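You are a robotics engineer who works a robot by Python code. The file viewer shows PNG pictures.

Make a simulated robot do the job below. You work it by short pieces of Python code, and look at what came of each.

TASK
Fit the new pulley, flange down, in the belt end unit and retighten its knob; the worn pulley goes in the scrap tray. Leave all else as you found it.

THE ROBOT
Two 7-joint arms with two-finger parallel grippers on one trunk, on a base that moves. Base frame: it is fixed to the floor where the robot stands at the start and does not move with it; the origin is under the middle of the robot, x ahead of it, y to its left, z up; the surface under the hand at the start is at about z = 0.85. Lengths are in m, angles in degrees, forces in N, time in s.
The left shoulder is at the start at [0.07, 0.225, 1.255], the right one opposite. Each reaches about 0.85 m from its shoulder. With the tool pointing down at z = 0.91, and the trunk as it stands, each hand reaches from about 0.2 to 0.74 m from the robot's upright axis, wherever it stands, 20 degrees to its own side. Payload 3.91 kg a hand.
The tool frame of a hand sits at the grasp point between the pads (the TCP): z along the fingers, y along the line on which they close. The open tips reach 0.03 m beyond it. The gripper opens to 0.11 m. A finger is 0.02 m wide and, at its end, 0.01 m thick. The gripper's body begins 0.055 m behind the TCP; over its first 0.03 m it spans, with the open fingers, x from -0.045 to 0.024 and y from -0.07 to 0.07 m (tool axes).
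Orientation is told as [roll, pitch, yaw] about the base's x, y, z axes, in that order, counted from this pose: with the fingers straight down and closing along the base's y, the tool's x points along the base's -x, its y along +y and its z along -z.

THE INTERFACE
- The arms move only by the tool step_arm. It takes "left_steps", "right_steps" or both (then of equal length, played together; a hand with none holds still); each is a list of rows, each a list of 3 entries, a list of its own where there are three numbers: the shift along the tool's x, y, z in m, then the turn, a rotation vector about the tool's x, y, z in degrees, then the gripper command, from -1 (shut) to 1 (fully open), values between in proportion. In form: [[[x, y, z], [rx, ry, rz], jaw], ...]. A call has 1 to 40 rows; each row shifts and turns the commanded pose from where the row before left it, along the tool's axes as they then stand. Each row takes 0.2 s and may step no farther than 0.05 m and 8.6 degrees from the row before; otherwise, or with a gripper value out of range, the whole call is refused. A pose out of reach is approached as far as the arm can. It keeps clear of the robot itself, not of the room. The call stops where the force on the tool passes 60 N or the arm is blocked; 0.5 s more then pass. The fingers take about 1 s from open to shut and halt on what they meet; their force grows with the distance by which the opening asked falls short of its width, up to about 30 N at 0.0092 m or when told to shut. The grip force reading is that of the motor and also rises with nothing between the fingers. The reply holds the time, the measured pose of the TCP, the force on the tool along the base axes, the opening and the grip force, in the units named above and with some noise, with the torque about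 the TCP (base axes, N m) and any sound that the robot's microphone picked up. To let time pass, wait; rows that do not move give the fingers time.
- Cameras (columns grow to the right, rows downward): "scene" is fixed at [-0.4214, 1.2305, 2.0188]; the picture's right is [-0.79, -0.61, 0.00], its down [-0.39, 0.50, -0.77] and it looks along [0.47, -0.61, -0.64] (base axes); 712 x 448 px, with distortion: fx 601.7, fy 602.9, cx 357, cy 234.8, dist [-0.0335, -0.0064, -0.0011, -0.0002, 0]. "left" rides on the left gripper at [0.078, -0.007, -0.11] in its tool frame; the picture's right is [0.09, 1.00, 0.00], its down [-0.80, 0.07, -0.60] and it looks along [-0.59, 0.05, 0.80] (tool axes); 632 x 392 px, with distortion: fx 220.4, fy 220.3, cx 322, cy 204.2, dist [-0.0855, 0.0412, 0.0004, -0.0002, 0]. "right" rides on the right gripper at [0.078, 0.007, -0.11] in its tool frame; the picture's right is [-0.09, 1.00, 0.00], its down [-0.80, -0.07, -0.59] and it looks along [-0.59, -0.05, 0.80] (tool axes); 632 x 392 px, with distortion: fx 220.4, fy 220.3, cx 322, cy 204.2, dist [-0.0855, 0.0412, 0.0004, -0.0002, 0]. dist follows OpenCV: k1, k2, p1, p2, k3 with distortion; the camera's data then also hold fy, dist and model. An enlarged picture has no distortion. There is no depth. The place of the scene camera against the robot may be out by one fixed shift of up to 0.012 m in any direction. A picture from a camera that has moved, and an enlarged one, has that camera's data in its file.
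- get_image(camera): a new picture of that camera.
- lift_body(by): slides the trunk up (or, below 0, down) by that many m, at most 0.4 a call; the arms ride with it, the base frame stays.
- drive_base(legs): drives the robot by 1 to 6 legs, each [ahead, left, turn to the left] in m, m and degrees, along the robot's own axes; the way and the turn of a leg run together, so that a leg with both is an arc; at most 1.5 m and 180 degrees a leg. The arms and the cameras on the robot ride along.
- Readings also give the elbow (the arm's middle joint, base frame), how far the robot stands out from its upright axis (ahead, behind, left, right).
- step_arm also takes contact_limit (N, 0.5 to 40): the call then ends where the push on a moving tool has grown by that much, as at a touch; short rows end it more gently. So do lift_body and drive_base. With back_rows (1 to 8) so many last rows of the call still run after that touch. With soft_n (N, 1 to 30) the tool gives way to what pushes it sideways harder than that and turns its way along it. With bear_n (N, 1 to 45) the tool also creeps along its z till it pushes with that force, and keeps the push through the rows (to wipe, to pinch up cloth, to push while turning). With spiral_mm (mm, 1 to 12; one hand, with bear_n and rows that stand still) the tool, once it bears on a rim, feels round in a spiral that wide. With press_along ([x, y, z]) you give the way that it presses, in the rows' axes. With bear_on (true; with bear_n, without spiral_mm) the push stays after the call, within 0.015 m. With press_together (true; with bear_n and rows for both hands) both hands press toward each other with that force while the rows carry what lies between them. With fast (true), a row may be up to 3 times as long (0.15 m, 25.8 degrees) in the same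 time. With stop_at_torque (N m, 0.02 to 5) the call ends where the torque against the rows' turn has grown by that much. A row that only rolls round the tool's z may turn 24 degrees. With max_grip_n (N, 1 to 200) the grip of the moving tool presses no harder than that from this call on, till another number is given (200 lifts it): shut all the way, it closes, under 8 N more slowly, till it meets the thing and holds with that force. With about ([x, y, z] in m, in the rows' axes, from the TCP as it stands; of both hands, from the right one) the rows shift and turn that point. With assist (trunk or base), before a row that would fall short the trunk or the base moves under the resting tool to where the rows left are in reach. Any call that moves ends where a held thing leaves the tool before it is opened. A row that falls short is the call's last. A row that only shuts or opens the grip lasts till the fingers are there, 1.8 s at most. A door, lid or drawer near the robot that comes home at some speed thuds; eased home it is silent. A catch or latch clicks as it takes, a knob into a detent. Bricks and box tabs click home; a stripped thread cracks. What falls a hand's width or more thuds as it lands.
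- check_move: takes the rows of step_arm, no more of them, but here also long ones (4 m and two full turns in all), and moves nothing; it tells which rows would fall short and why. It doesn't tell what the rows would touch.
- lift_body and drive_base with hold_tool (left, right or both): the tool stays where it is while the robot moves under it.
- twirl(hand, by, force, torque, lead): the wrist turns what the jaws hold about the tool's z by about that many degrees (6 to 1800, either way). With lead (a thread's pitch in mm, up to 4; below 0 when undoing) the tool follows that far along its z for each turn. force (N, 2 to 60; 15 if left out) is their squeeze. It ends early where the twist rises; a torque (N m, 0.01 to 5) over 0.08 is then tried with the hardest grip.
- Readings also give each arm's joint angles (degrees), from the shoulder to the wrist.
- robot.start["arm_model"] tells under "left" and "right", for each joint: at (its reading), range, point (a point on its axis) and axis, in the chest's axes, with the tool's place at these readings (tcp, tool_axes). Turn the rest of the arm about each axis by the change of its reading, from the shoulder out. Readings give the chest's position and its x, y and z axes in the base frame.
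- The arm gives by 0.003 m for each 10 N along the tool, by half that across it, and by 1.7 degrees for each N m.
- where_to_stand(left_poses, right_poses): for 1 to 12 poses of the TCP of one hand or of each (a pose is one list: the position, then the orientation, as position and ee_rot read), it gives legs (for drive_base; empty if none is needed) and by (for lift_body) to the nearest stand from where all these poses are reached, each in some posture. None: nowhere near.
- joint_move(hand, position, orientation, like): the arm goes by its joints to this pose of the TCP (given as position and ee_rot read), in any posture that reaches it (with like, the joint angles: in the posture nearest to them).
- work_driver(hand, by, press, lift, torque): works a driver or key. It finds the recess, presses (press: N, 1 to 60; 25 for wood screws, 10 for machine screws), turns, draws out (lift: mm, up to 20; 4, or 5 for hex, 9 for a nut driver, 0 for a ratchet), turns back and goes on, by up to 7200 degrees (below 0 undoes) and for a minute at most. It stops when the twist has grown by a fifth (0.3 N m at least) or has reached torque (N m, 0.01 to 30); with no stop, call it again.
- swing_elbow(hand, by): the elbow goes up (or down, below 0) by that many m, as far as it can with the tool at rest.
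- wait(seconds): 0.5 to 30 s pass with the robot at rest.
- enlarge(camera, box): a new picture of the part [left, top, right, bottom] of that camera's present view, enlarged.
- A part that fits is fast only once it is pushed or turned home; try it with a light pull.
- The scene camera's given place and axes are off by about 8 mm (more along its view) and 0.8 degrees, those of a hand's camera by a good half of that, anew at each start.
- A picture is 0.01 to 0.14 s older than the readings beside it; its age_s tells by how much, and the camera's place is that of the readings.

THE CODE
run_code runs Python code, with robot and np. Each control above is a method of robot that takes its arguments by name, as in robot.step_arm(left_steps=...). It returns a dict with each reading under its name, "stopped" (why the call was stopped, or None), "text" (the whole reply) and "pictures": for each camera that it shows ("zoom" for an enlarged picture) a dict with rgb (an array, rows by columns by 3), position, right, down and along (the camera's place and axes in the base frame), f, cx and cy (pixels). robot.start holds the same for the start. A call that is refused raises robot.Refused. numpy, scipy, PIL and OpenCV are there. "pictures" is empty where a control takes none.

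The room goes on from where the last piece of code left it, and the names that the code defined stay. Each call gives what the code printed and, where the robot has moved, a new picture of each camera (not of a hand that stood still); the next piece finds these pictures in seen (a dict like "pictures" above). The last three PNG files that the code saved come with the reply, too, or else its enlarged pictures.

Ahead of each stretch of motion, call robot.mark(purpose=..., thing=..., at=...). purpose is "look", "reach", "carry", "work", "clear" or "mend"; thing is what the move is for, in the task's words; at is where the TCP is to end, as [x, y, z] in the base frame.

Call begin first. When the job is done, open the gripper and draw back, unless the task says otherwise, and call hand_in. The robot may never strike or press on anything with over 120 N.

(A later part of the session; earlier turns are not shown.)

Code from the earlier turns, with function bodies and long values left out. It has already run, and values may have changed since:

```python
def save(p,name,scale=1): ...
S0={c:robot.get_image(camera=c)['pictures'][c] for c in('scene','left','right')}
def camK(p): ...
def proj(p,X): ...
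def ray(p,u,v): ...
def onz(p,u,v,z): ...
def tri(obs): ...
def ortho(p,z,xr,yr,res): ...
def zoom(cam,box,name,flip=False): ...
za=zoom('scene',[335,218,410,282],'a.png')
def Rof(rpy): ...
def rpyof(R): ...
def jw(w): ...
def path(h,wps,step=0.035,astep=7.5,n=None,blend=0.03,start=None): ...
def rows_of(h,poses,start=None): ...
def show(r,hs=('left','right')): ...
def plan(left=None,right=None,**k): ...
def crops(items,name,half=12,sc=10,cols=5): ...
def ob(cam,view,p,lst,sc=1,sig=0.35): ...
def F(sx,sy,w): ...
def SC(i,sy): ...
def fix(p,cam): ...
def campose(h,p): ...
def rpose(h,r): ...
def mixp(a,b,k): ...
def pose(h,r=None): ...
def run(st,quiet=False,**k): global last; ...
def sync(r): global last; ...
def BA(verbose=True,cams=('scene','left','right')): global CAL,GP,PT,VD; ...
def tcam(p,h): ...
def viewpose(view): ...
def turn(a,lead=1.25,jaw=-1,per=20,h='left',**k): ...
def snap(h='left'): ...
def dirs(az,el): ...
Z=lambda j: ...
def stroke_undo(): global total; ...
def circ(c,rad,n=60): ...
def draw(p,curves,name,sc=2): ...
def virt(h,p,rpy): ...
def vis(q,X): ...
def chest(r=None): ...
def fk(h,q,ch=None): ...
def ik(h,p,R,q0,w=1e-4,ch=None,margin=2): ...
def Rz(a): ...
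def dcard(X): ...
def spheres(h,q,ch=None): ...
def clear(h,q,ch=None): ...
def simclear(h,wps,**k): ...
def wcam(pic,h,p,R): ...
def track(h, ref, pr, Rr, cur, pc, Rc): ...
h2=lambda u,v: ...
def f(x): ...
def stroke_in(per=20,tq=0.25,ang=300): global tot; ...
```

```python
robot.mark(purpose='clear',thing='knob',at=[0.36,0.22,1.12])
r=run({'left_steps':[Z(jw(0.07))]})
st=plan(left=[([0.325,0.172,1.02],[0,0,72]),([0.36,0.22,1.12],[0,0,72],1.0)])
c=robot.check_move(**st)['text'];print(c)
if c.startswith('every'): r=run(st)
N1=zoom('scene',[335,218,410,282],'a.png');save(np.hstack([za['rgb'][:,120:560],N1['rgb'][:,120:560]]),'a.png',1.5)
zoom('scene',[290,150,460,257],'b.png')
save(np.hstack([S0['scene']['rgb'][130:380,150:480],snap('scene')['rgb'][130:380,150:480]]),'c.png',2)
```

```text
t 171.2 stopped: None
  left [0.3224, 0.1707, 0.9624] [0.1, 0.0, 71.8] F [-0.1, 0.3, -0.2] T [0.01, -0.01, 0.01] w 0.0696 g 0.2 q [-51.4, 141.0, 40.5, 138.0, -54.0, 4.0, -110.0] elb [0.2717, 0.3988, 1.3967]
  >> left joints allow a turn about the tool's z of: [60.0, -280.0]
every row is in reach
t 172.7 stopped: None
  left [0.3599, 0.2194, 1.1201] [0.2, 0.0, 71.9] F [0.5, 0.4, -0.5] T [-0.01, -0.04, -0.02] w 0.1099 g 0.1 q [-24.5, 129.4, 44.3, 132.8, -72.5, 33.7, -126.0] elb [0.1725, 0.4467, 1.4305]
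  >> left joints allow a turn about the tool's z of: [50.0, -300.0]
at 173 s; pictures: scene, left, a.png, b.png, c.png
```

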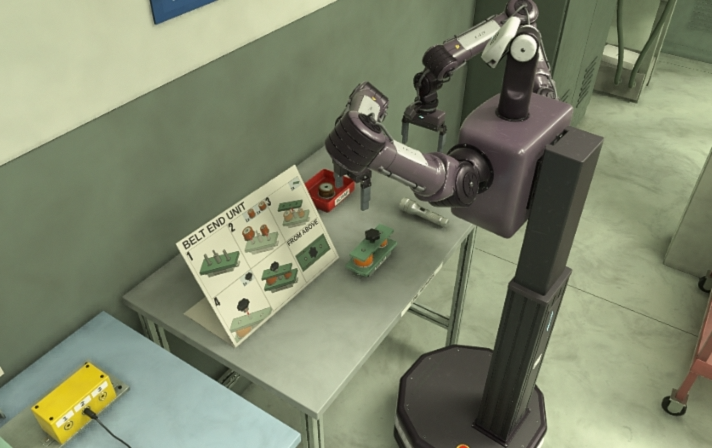

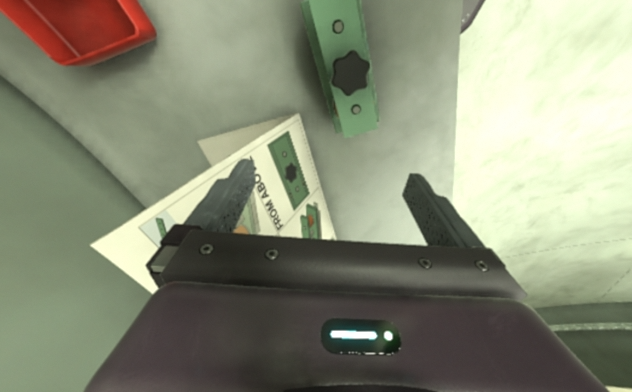

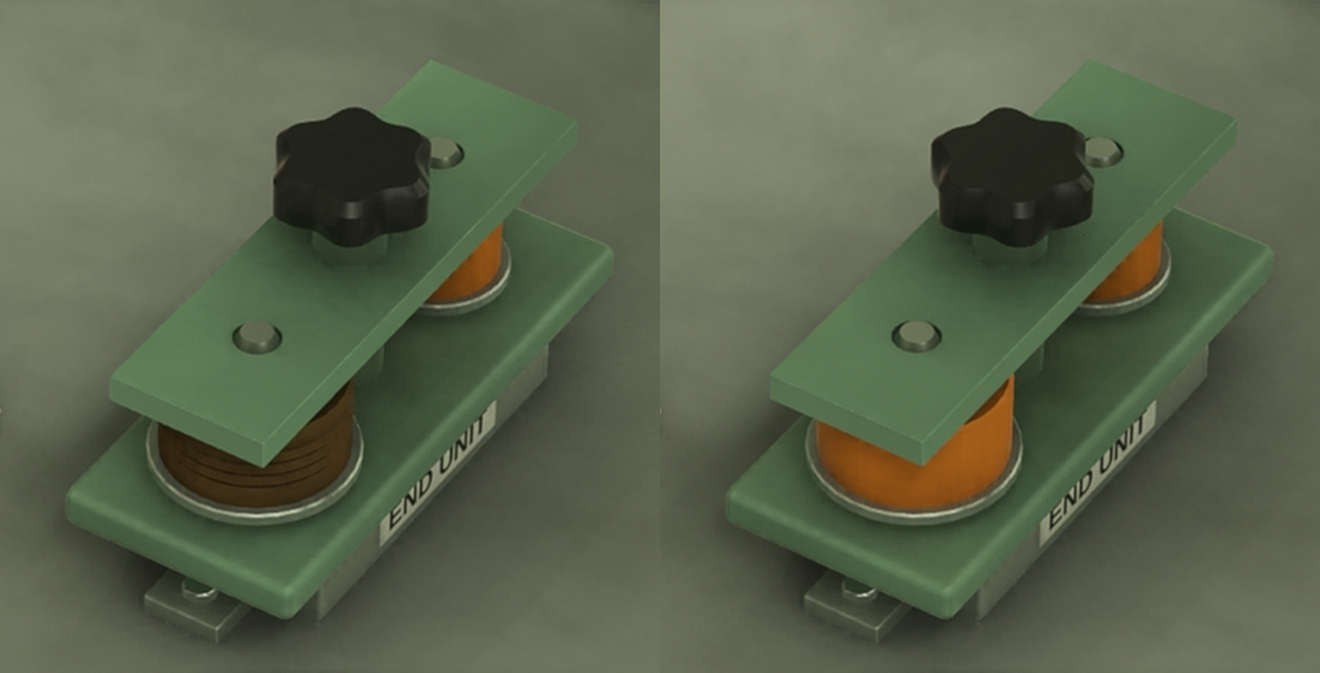

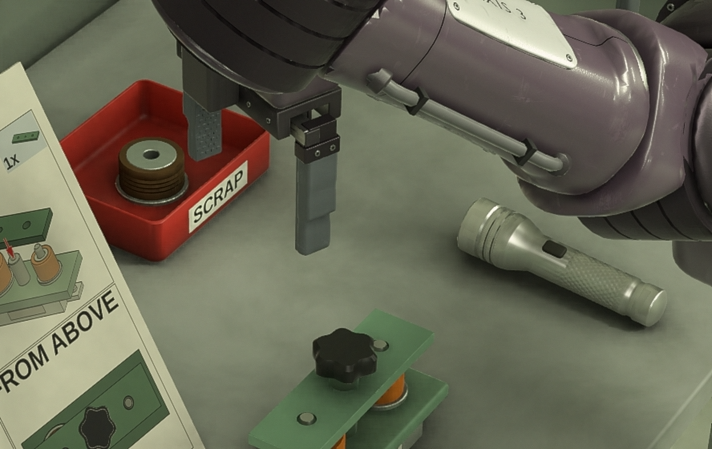

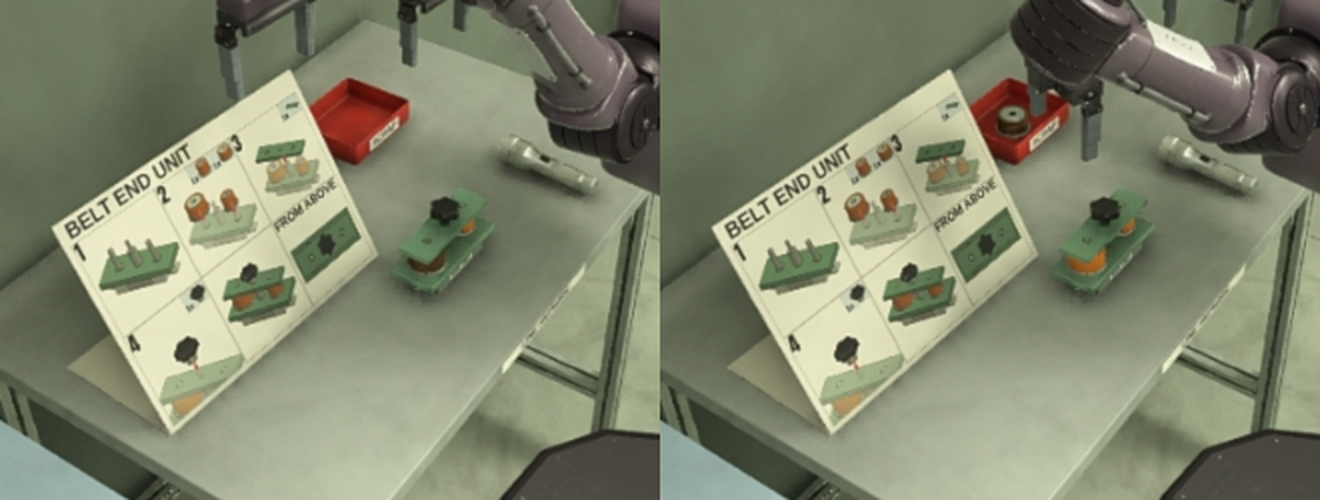

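Request:
hand_in()

```text
Handed in.
```

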